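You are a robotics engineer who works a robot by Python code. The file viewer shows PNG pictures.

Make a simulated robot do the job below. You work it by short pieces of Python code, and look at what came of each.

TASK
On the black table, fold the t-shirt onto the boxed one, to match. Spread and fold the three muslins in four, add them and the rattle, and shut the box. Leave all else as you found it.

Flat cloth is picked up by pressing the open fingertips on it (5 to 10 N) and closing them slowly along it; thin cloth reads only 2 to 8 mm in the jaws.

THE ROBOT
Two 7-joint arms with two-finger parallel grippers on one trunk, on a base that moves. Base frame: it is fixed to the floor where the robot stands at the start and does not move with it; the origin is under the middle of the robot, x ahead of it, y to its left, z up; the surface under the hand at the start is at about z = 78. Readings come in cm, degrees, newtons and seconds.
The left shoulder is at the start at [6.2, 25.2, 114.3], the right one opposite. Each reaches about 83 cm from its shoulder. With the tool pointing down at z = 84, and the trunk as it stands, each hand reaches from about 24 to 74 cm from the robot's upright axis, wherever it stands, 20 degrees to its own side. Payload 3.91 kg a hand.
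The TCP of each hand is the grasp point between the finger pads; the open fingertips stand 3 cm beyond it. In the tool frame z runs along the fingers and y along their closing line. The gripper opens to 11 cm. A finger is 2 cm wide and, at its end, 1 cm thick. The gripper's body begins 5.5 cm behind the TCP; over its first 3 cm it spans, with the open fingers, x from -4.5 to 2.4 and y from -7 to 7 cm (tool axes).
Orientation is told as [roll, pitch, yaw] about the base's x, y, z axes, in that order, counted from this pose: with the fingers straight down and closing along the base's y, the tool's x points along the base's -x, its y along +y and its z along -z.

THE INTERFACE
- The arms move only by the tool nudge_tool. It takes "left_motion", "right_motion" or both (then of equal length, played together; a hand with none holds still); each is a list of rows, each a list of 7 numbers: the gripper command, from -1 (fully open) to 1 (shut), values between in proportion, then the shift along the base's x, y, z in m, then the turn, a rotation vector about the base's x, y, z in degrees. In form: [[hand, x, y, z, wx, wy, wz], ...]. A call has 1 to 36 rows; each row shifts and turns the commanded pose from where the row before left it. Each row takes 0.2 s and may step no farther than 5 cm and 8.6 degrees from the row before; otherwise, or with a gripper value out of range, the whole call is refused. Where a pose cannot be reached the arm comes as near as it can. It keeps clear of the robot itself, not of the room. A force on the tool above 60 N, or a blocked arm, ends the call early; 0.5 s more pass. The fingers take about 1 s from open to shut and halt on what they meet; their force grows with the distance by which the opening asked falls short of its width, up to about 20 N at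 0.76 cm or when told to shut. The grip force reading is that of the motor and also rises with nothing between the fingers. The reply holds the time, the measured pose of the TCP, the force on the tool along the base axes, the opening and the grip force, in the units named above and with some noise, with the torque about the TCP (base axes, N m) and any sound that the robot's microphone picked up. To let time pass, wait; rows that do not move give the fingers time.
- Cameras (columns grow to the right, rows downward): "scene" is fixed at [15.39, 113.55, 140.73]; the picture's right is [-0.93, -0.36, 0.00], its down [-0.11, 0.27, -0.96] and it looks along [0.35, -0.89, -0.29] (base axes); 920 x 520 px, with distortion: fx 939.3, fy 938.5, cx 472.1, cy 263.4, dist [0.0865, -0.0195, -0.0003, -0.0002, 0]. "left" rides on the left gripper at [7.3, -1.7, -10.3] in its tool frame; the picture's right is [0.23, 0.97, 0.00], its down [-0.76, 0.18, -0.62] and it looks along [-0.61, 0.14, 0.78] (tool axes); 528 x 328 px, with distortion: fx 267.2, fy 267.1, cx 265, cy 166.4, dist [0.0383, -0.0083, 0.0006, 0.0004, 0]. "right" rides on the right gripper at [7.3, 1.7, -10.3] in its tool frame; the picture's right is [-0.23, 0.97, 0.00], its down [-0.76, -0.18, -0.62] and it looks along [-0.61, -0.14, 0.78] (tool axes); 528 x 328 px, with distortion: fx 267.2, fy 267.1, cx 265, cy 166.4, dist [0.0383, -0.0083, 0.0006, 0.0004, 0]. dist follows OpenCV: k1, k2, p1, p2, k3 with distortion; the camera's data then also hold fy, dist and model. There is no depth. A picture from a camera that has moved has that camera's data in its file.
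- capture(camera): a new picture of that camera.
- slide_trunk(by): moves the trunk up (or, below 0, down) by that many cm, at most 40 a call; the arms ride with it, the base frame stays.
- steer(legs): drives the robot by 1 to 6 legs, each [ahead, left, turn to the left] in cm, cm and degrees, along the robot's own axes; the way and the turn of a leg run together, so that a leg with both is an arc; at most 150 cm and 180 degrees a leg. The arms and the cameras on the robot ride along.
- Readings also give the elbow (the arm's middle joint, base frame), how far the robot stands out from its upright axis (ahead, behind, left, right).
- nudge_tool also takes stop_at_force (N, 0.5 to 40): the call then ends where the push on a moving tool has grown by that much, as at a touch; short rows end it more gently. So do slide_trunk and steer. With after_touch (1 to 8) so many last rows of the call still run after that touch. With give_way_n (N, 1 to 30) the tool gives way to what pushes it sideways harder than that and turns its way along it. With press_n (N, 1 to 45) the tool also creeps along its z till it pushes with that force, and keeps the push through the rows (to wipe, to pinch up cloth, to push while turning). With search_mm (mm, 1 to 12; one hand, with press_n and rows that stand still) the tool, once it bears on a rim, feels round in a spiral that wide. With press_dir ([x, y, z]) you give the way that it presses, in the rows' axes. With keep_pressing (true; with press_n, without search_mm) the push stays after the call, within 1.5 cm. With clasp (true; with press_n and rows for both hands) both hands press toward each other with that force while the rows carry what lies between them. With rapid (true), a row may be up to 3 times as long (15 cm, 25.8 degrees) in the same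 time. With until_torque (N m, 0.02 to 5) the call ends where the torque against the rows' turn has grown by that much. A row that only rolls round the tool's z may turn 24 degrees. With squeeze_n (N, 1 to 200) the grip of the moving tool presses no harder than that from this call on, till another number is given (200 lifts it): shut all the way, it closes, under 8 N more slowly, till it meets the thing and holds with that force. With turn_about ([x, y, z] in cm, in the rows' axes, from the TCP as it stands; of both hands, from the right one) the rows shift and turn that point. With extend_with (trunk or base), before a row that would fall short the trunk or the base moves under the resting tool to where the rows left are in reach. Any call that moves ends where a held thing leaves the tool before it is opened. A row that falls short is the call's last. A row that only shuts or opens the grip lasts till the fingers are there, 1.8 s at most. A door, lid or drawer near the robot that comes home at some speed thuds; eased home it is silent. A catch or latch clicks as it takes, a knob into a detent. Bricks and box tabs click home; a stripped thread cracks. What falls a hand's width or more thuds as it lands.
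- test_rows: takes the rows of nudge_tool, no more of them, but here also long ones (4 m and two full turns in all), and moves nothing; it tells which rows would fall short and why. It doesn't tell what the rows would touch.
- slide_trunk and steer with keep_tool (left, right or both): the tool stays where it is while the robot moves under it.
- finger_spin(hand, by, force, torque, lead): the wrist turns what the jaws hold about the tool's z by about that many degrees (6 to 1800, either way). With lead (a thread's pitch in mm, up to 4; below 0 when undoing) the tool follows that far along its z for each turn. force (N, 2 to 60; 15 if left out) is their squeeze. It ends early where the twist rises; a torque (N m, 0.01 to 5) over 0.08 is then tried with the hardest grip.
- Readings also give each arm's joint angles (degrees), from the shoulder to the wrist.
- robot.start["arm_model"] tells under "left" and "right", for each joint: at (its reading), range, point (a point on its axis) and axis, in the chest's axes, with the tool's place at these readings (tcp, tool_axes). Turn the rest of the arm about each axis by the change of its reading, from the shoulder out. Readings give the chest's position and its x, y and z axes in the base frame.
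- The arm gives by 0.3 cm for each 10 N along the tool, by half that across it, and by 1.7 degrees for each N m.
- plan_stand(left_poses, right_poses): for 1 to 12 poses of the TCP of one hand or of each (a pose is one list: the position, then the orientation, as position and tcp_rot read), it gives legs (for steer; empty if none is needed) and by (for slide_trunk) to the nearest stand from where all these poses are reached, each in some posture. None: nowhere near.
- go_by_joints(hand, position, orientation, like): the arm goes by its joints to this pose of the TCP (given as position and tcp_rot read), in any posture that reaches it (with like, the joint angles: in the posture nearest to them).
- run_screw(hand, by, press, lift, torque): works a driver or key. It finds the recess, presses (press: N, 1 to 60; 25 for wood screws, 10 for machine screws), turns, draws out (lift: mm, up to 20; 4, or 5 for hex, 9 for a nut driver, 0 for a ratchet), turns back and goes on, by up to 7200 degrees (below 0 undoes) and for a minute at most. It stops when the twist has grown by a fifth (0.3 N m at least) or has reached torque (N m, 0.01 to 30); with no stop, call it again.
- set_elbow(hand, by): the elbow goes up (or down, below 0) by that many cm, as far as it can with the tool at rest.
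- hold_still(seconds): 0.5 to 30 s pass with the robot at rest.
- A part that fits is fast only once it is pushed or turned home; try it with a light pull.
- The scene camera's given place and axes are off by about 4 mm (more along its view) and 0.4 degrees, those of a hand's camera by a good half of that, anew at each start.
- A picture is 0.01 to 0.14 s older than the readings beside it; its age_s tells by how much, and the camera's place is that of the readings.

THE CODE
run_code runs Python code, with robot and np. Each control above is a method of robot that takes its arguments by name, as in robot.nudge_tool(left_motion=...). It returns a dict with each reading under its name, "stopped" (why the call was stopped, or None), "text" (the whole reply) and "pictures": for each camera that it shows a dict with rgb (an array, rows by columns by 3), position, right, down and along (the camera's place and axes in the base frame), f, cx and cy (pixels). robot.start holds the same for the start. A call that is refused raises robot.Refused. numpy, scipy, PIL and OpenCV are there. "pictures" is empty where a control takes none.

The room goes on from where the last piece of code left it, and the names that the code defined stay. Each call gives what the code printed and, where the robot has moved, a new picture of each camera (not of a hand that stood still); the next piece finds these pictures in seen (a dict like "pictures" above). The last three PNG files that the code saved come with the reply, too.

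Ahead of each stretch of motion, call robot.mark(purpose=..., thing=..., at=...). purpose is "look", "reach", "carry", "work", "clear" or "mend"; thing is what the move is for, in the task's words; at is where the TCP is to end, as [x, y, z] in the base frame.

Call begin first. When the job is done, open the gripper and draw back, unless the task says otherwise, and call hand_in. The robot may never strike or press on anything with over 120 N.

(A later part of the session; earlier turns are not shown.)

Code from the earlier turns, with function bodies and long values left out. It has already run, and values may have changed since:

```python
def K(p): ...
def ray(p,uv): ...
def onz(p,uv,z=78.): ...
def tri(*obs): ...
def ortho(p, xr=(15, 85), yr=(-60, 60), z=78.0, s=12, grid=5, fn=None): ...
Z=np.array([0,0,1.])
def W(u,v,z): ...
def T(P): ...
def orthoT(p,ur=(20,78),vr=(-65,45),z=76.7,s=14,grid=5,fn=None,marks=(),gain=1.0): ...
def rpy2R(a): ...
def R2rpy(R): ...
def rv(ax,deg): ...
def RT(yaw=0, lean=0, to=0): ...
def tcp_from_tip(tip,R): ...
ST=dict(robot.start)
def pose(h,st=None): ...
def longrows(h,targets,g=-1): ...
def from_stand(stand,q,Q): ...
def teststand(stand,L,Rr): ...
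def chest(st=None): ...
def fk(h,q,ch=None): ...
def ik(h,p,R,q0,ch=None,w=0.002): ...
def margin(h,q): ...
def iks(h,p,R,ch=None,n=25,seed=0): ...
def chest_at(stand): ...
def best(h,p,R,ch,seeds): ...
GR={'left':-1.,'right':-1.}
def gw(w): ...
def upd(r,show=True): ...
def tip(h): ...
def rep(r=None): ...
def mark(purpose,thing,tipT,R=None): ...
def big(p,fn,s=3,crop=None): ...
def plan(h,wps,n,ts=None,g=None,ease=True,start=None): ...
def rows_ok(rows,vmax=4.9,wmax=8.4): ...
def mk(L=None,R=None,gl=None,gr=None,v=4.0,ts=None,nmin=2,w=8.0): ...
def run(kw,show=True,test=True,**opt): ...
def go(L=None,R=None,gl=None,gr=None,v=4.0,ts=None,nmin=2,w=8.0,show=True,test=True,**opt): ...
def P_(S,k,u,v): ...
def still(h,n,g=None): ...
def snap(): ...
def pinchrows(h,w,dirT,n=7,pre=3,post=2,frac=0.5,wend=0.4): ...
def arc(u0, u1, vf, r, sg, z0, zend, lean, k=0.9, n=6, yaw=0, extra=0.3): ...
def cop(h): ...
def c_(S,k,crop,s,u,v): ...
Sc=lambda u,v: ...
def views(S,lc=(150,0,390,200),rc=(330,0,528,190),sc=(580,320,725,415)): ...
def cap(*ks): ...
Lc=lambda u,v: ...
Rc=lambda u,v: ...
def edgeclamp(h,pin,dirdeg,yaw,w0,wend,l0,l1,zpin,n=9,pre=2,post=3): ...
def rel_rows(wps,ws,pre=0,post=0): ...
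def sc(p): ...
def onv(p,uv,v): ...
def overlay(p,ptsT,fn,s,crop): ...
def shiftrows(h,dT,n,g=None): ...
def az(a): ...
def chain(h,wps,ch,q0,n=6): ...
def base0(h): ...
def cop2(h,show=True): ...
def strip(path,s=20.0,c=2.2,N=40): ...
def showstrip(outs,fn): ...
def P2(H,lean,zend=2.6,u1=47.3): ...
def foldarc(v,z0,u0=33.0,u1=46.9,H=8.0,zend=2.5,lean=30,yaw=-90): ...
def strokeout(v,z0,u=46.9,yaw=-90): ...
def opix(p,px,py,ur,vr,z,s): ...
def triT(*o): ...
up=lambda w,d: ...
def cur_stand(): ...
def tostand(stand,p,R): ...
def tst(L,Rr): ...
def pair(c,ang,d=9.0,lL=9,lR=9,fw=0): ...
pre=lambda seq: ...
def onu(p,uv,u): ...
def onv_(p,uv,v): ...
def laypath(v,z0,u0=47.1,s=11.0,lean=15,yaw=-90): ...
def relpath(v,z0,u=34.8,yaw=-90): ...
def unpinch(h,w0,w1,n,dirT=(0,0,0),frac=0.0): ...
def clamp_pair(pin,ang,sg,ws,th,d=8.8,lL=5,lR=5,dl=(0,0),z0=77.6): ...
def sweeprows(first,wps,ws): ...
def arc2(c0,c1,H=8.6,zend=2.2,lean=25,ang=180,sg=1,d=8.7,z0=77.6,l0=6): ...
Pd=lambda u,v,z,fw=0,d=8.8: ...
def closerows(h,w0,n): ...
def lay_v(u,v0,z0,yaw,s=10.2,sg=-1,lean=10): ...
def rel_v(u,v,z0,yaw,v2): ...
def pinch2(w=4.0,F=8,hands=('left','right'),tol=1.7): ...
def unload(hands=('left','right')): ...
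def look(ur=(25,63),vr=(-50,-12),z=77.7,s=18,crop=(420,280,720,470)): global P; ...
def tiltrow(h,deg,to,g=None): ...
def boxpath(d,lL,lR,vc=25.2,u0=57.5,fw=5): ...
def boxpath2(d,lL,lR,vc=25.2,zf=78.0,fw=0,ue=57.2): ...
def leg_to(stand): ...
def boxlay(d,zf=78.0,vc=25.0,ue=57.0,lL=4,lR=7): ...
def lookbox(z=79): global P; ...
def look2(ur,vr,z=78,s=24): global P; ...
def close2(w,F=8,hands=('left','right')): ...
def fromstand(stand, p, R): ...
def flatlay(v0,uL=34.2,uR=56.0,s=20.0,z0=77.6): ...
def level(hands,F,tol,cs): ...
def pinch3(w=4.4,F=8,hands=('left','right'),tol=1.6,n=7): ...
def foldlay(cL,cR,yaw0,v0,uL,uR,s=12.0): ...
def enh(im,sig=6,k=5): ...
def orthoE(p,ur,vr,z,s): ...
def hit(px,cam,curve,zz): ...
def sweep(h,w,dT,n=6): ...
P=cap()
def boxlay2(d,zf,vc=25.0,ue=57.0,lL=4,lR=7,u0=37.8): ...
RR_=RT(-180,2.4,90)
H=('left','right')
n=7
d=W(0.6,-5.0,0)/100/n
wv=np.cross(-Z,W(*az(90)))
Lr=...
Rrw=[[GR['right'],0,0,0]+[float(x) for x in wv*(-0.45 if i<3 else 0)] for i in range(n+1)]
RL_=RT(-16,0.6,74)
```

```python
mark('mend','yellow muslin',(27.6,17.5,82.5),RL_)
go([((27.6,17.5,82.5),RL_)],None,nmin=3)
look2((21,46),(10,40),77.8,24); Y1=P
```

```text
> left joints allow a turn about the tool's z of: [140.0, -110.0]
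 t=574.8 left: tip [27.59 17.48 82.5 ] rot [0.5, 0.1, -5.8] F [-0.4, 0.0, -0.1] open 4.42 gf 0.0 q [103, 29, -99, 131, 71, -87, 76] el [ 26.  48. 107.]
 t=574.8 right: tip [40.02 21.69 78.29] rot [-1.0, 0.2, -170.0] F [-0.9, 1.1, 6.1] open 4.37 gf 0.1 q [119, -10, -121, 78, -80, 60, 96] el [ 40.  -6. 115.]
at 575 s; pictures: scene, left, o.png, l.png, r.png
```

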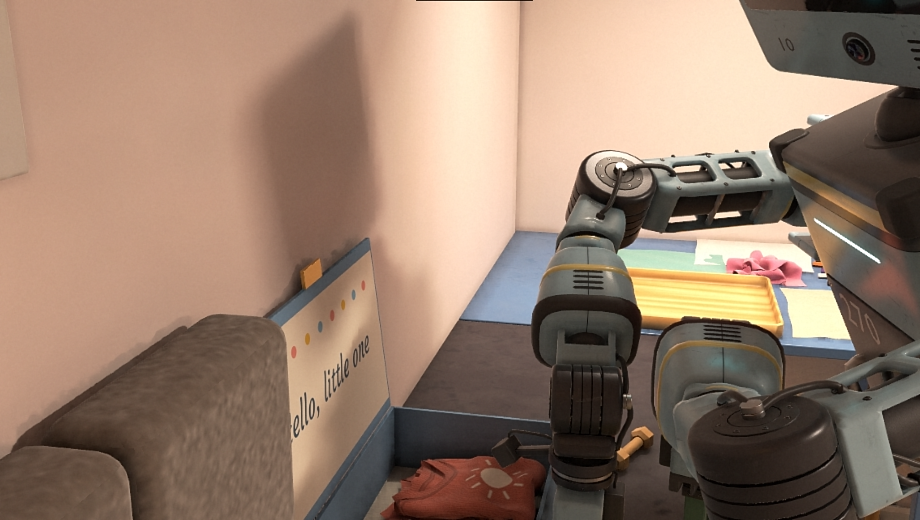

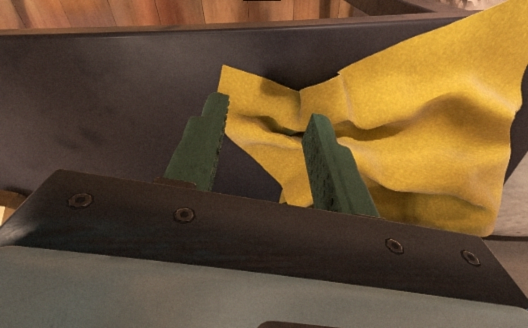

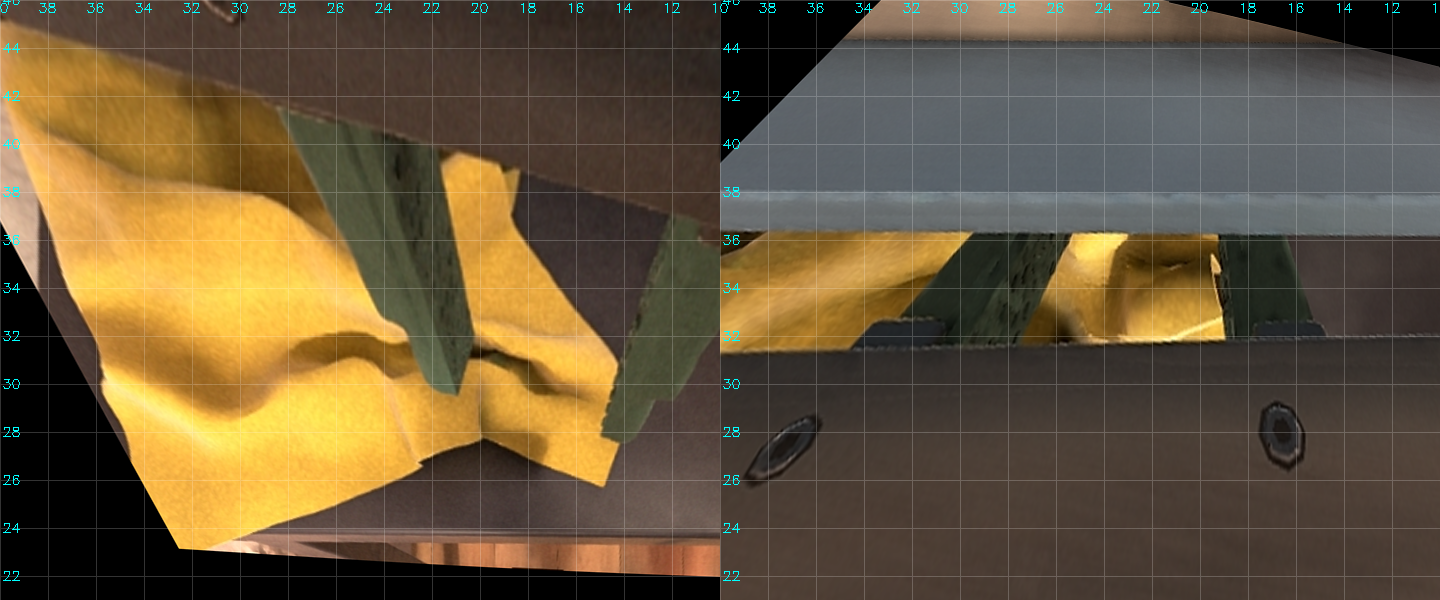

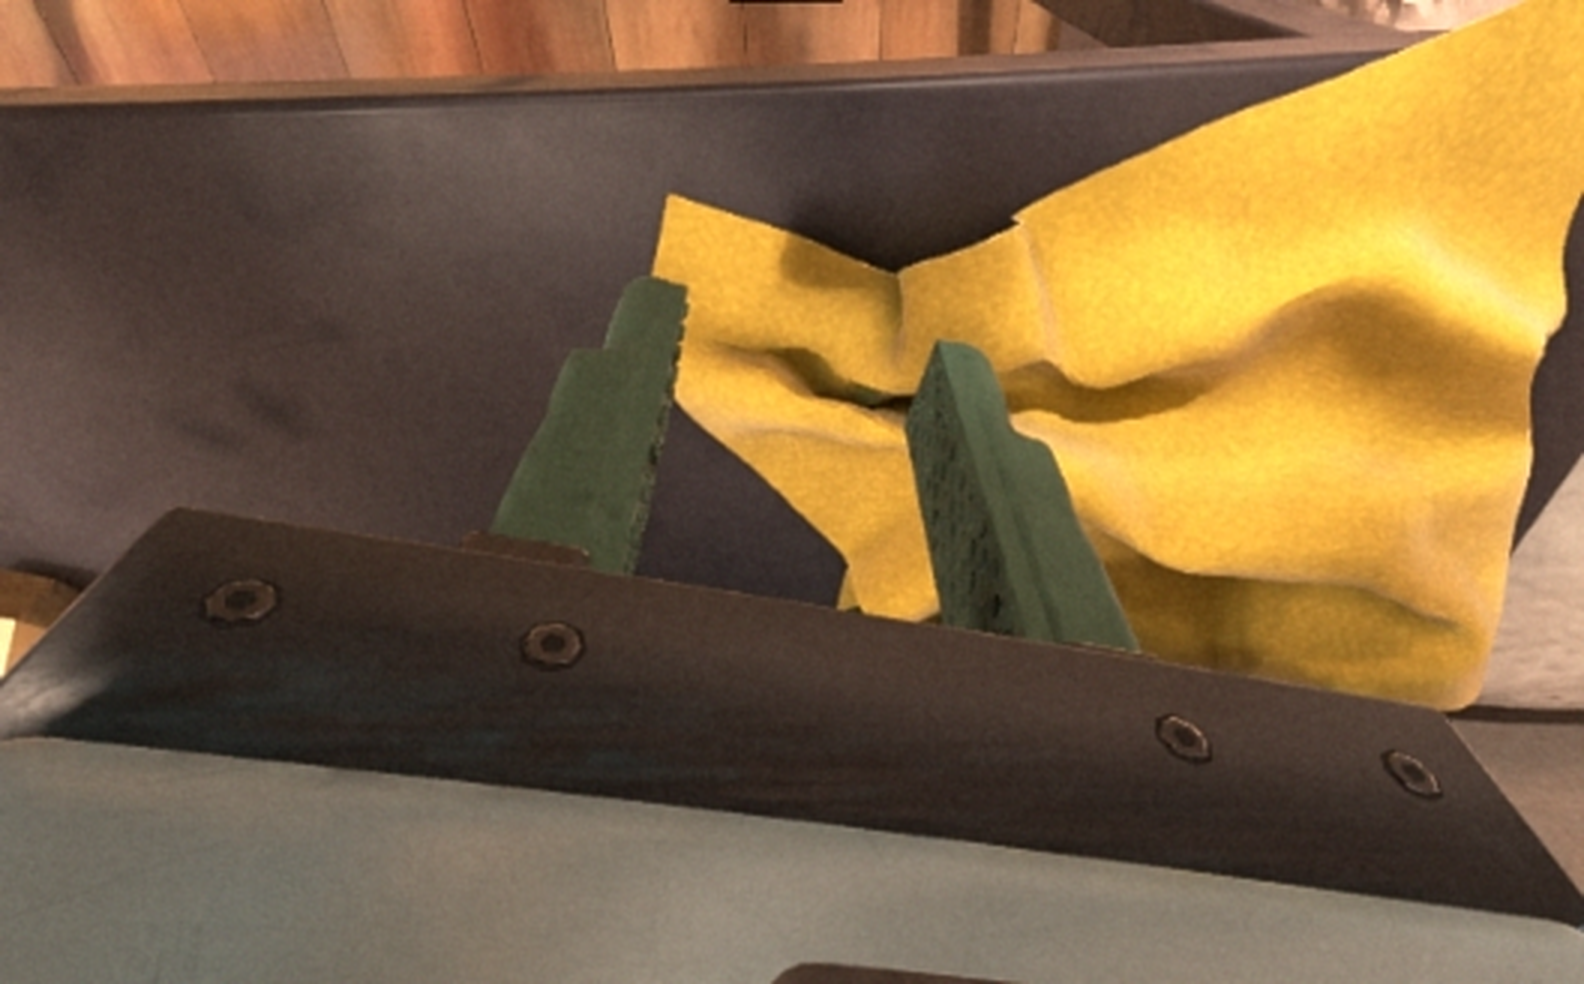

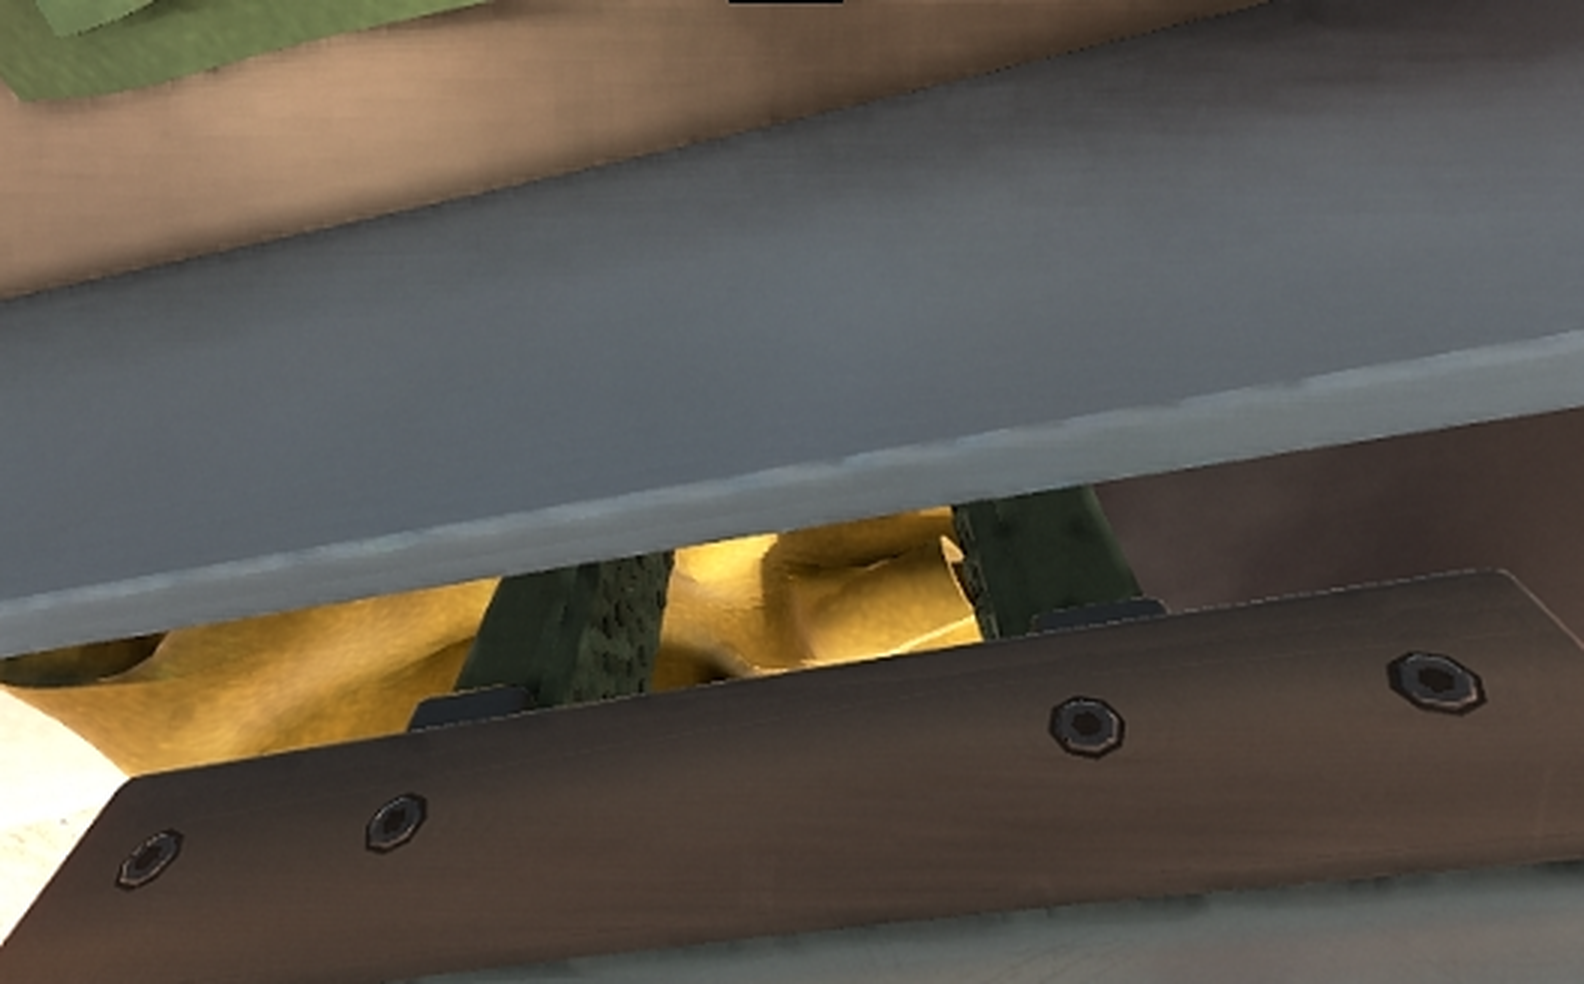

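```python
RL_=RT(-19,0.5,71)
mark('reach','yellow muslin',(27.85,17.55,77.8),RL_)
go([((27.85,17.55,78.5),RL_)],None,nmin=4,show=False)
base0('left')
run({'left_motion':still('left',5),'right_motion':tiltrow('right',0.5,-90)+still('right',4)},show=False,test=False,press_n=8,keep_pressing=True)
cs={h:cop2(h) for h in H}
look2((21,46),(10,40),77.8,24)
```

```text
left CoP along tool y (az 71) -0.39 tool x -0.53 F [-0.6  1.9 10.1] tip [27.88 17.56 77.81]
right CoP along tool y (az -90) 2.78 tool x -0.92 F [1.1 1.5 8.4] tip [40.01 21.7  78.25]
at 577 s; pictures: scene, left, o.png, l.png, r.png
```

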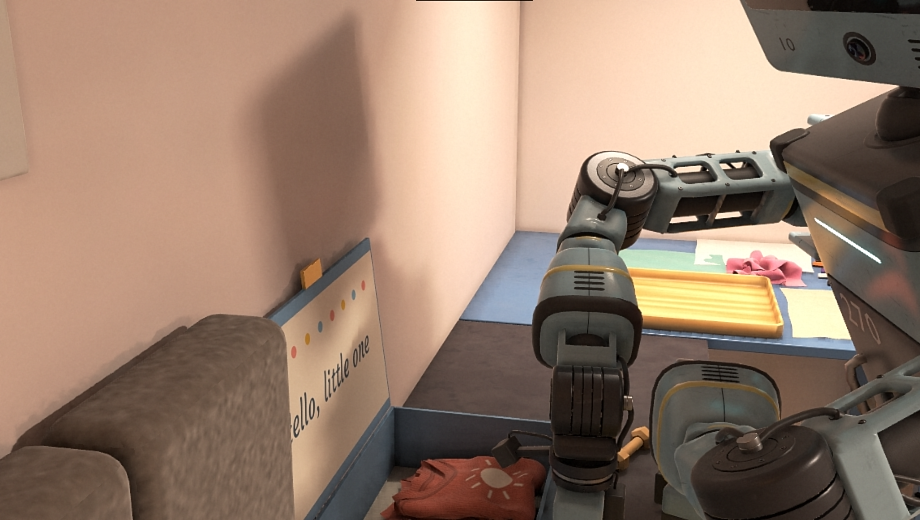

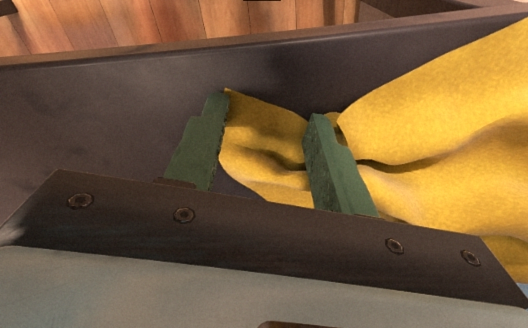

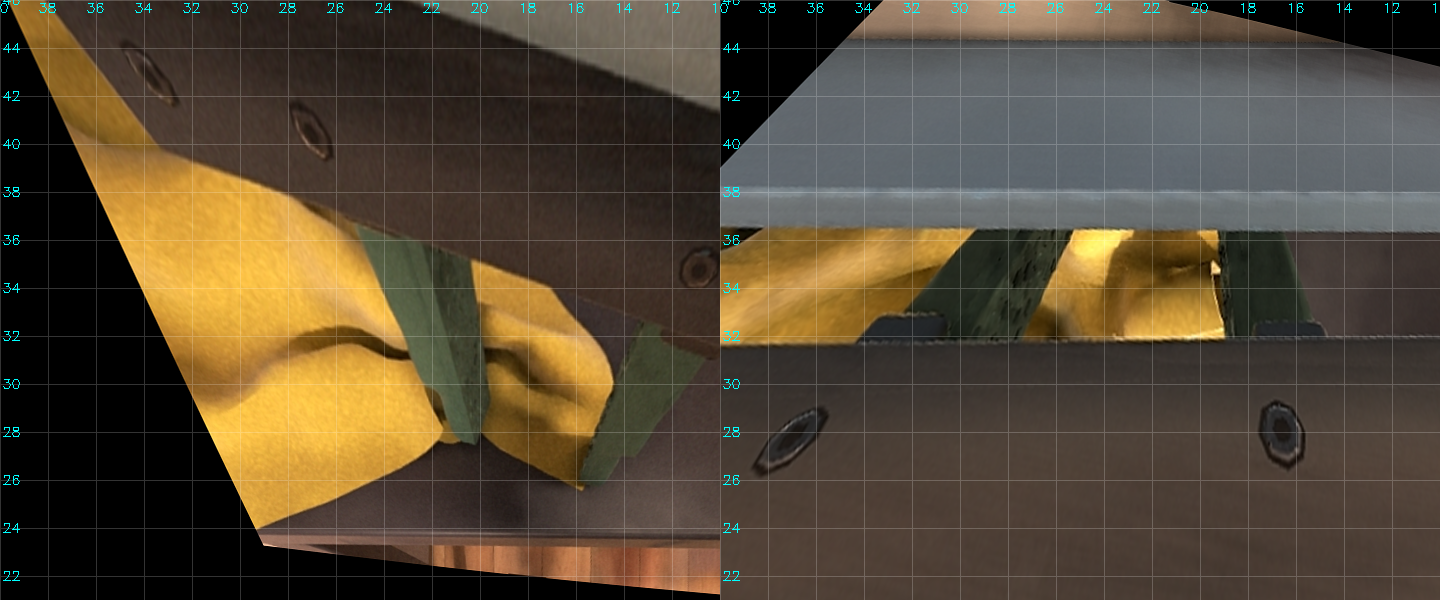

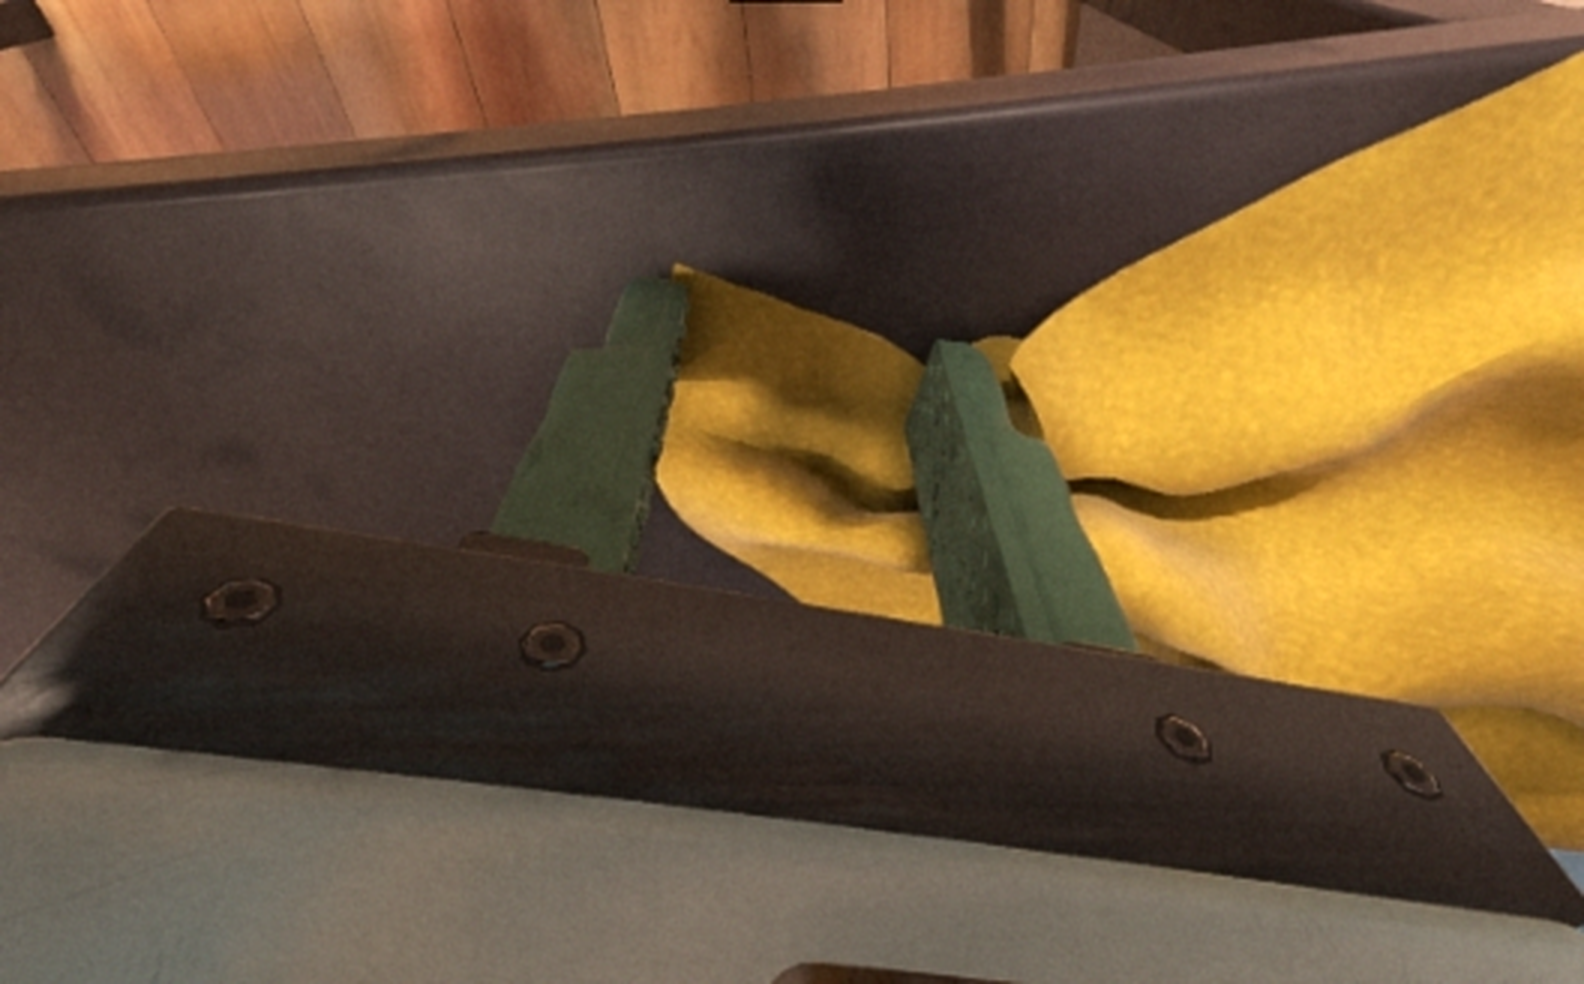

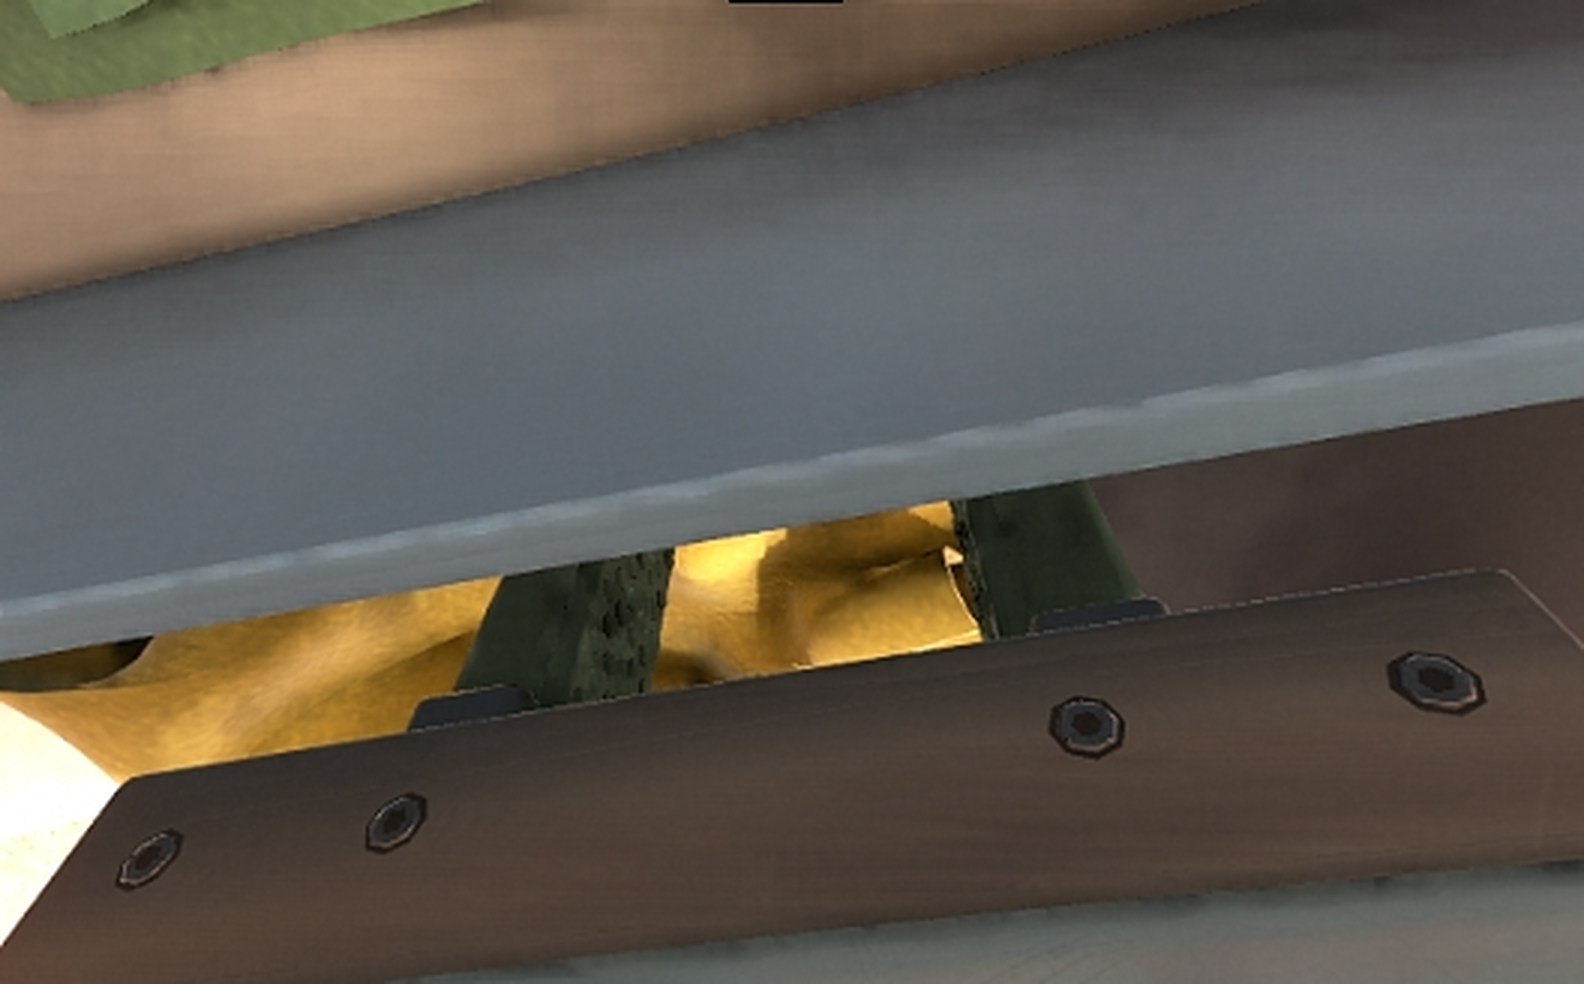

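```python
mark('work','yellow muslin',(40,21.7,78.3),RR_)
ok=level(('right',),8,1.6,{'right':cs['right']})
R_=pose('right')[1]; print(ok,'tilt toward +v',np.degrees(np.arcsin(T(R_[:,2])[1])).round(2), 'left',np.degrees(np.arcsin(T(pose('left')[1][:,2])[1])).round(2))
```

```text
right CoP along tool y (az -90) 1.58 tool x -0.22 F [0.4 1.1 8.6] tip [40.01 21.69 78.24]
True tilt toward +v 0.2 left 0.66
at 578 s; pictures: scene
```

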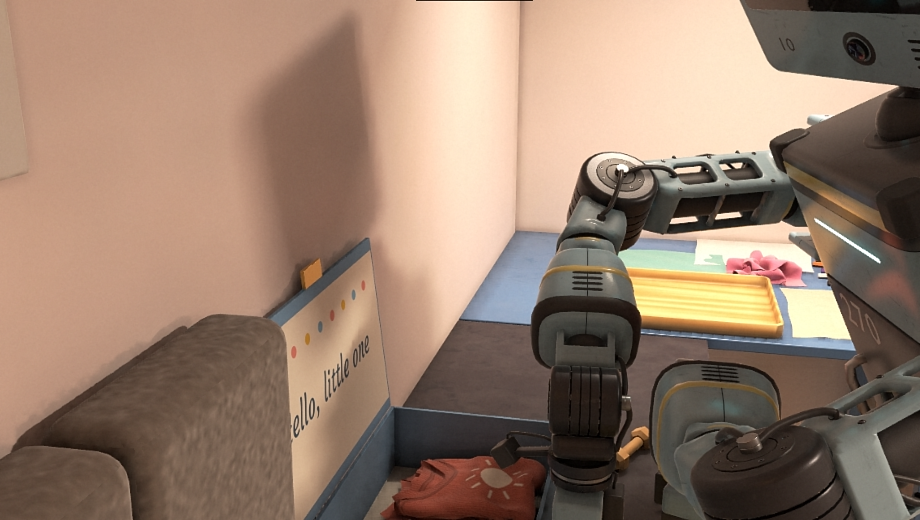

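```python
mark('work','yellow muslin',(27.9,17.55,77.8),RL_)
run({'left_motion':unpinch('left',4.4,1.3,7)+[[1.,0,0,0,0,0,0] for _ in range(2)]},test=False,press_n=8)
if ST['left_gripper_force']<12: unload(('left',))
P=cap(); big(P['left'],'l.png',3)
```

```text
> left joints allow a turn about the tool's z of: [260.0, -120.0]
 t=586.2 left: tip [27.95 17.53 77.82] rot [0.7, -0.2, -9.0] F [-0.8, 1.1, 8.1] open 0.36 gf 3.4 q [98, 28, -103, 127, 64, -84, 71] el [ 25.  48. 105.]
 t=586.2 right: tip [40.01 21.69 78.24] rot [-0.2, 0.0, -170.0] F [-0.9, 1.3, 7.8] open 4.35 gf 0.0 q [118, -10, -120, 76, -79, 60, 95] el [ 40.  -6. 115.]
[(0.22, 20.0, np.float64(77.94), 587.6)]
at 588 s; pictures: scene, left, l.png
```

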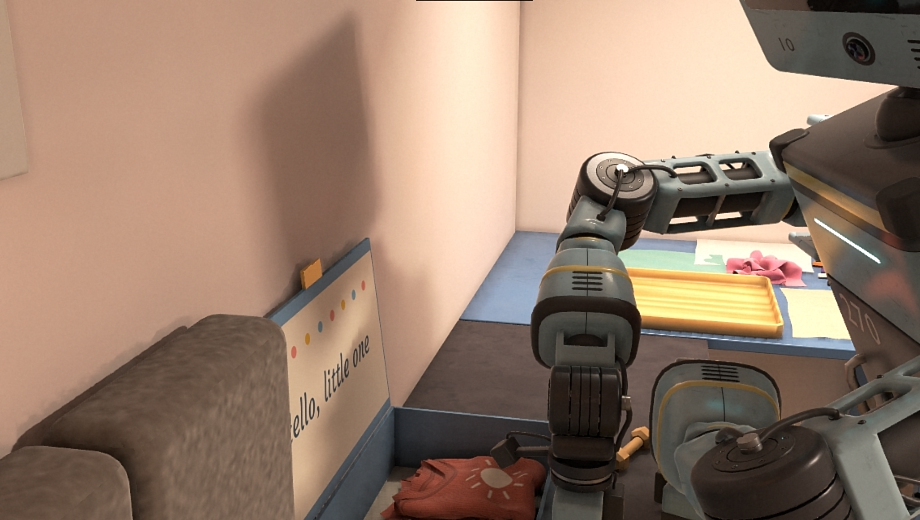

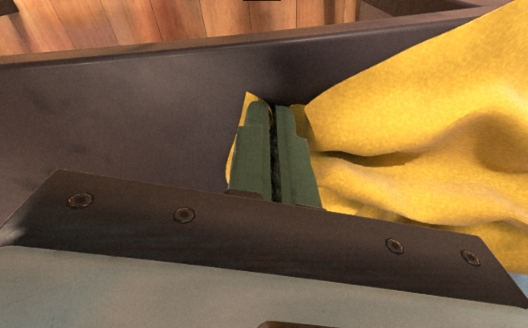

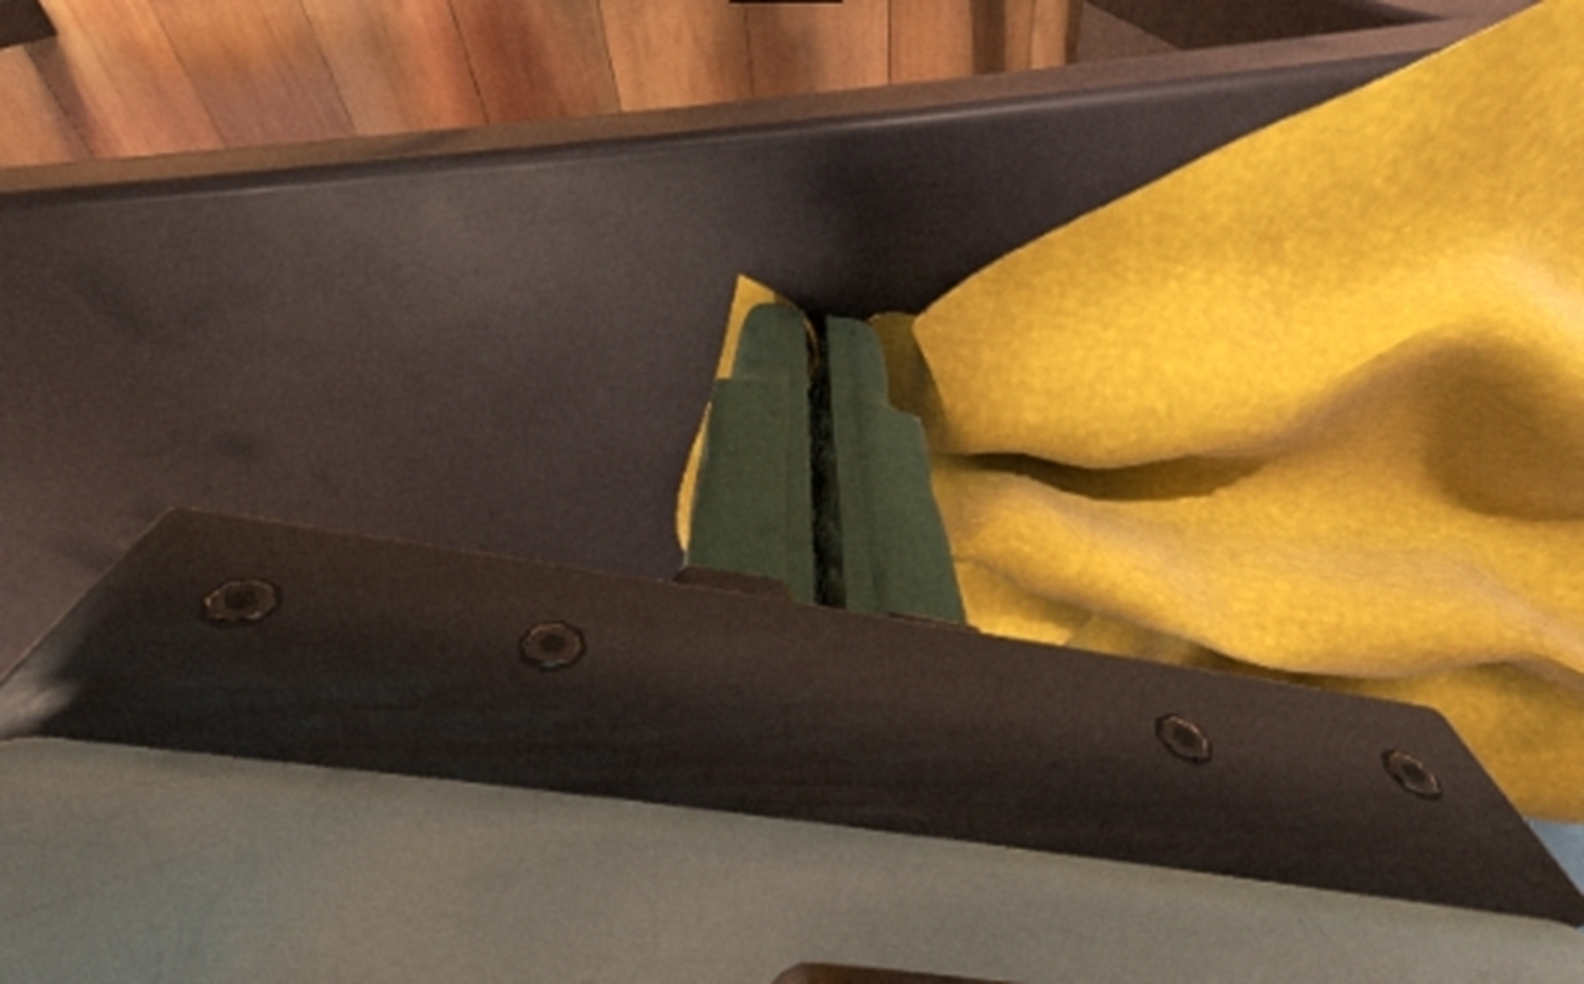

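```python
mark('work','yellow muslin',(27.5,16.8,86.8),RL_)
go([((27.5,16.8,86.8),RL_)],None,v=2.5)
look2((26,48),(10,36),77.8,28); Y2=P
```

```text
> left joints allow a turn about the tool's z of: [140.0, -100.0]
 t=589.3 left: tip [27.45 16.82 86.75] rot [0.5, -0.1, -8.9] F [-0.1, -0.2, -0.2] open 0.2 gf 19.8 q [107, 28, -94, 133, 78, -90, 75] el [ 26.  48. 110.]
 t=589.3 right: tip [40.01 21.69 78.24] rot [-0.2, -0.1, -169.9] F [-1.1, 1.0, 7.9] open 4.35 gf 0.2 q [119, -10, -120, 77, -79, 60, 95] el [ 40.  -6. 115.]
at 589 s; pictures: scene, left, o.png, l.png, r.png
```

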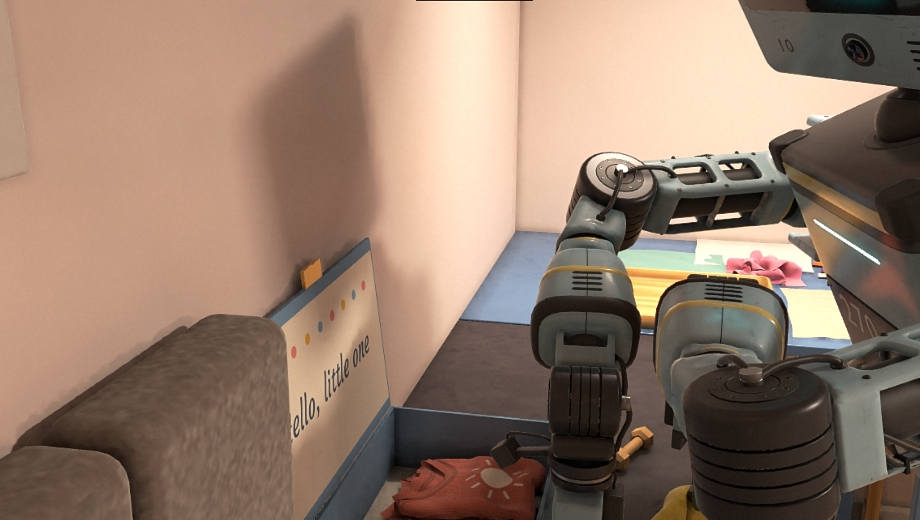

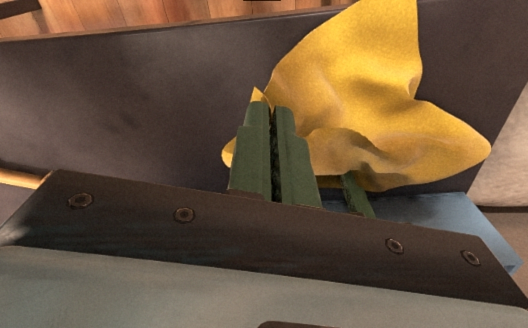

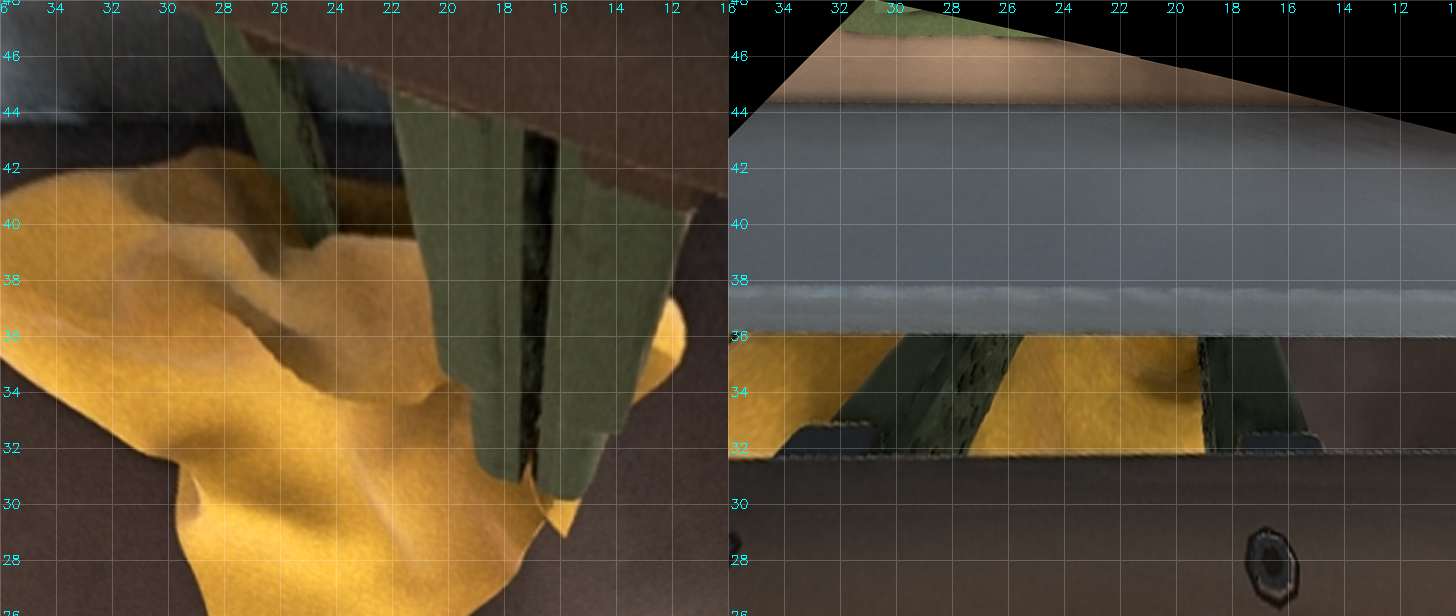

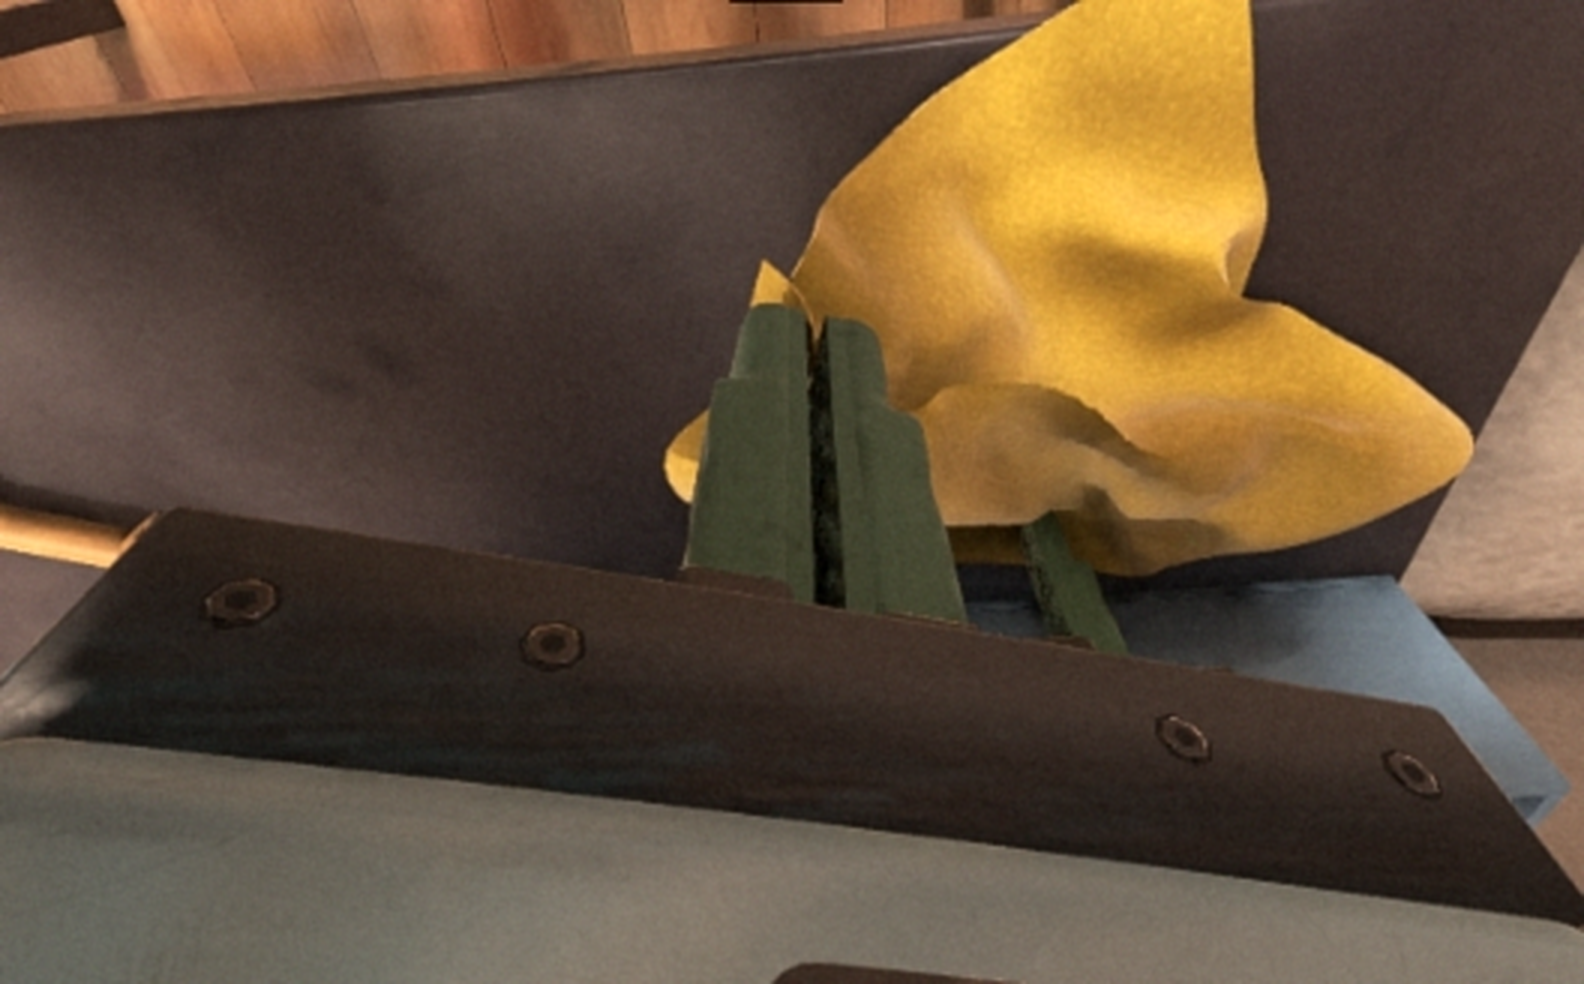

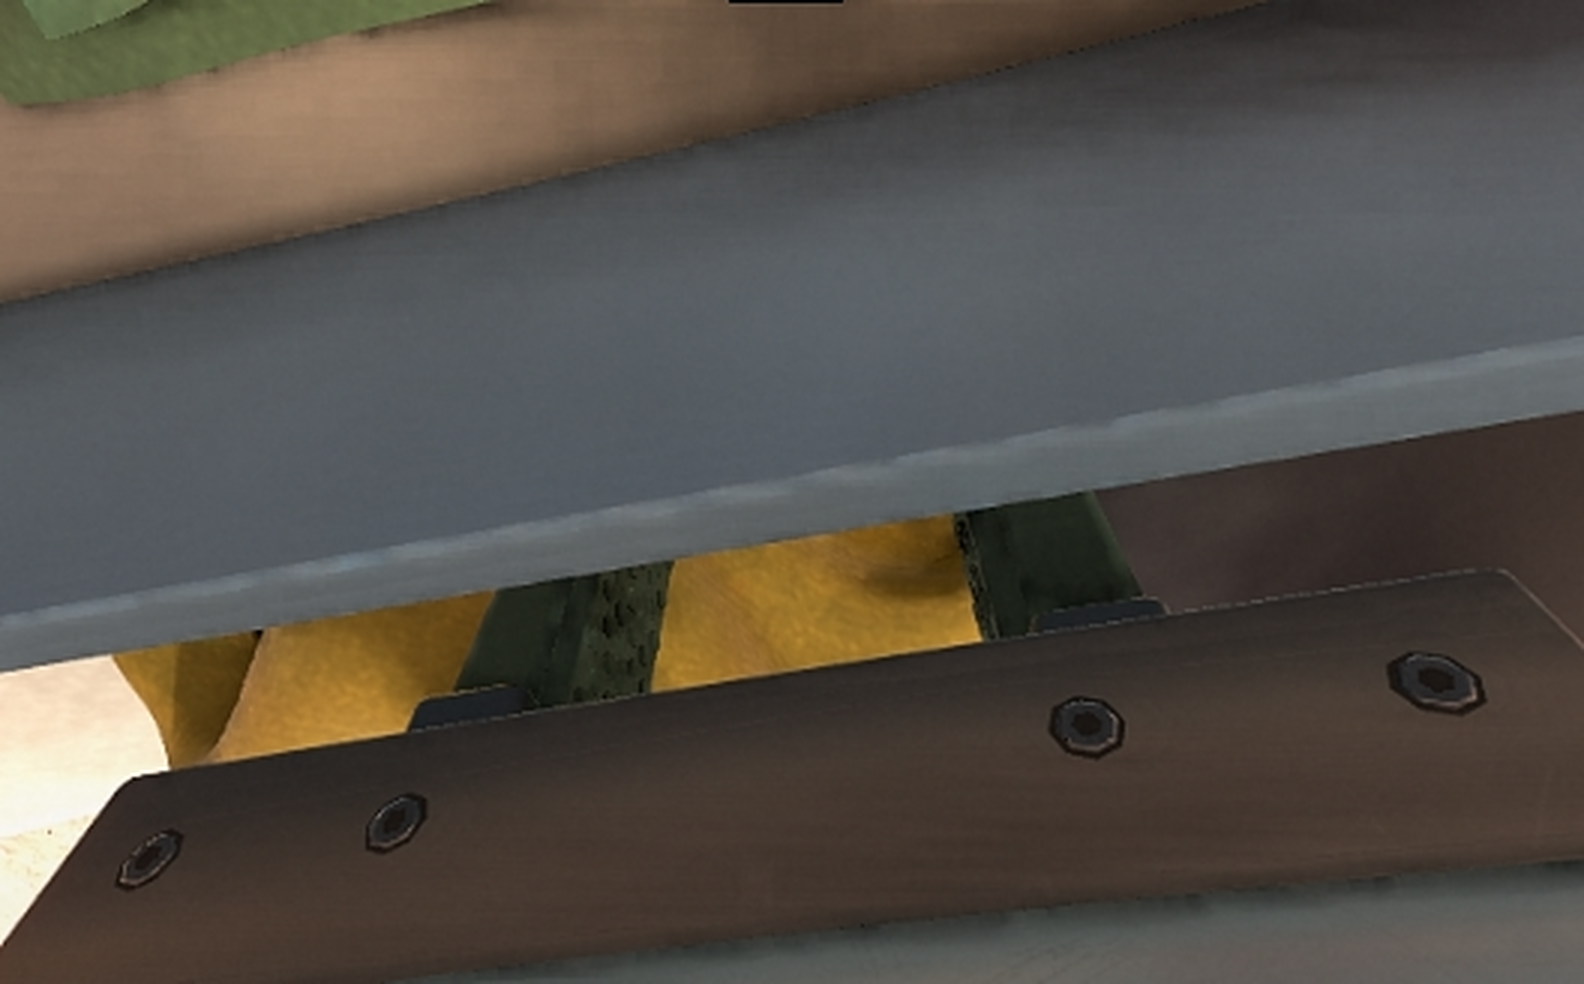

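```python
mark('work','yellow muslin',(40,21.7,78.3),RR_)
run({'right_motion':tiltrow('right',0.3,-90)+unpinch('right',4.4,1.3,7)+[[1.,0,0,0,0,0,0] for _ in range(2)]},test=False,press_n=8)
if ST['right_gripper_force']<12: unload(('right',))
WS=(-1.0,-22.5,4.0)
print(tostand(WS,(34.2,-21.5,107.5),RT(0))[0],tostand(WS,(54.5,-21.5,108.1),RT(-180))[0])
```

```text
> right joints allow a turn about the tool's z of: [70.0, -260.0]
 t=592.2 left: tip [27.44 16.79 86.75] rot [0.5, -0.1, -8.9] F [-0.2, -0.4, -0.2] open 0.2 gf 20.1 q [107, 28, -94, 133, 78, -90, 75] el [ 26.  47. 110.]
 t=592.2 right: tip [40.05 21.59 78.22] rot [0.0, 0.2, -169.9] F [-0.5, -1.1, 5.7] open 0.22 gf 19.9 q [119, -10, -120, 77, -79, 61, 96] el [ 40.  -6. 115.]
(np.float64(31.636929615008725), np.float64(14.897725120418109), np.float64(107.49999999999999)) (np.float64(50.92136226095917), np.float64(21.238123966216428), np.float64(108.09999999999998))
at 592 s; pictures: scene, right
```

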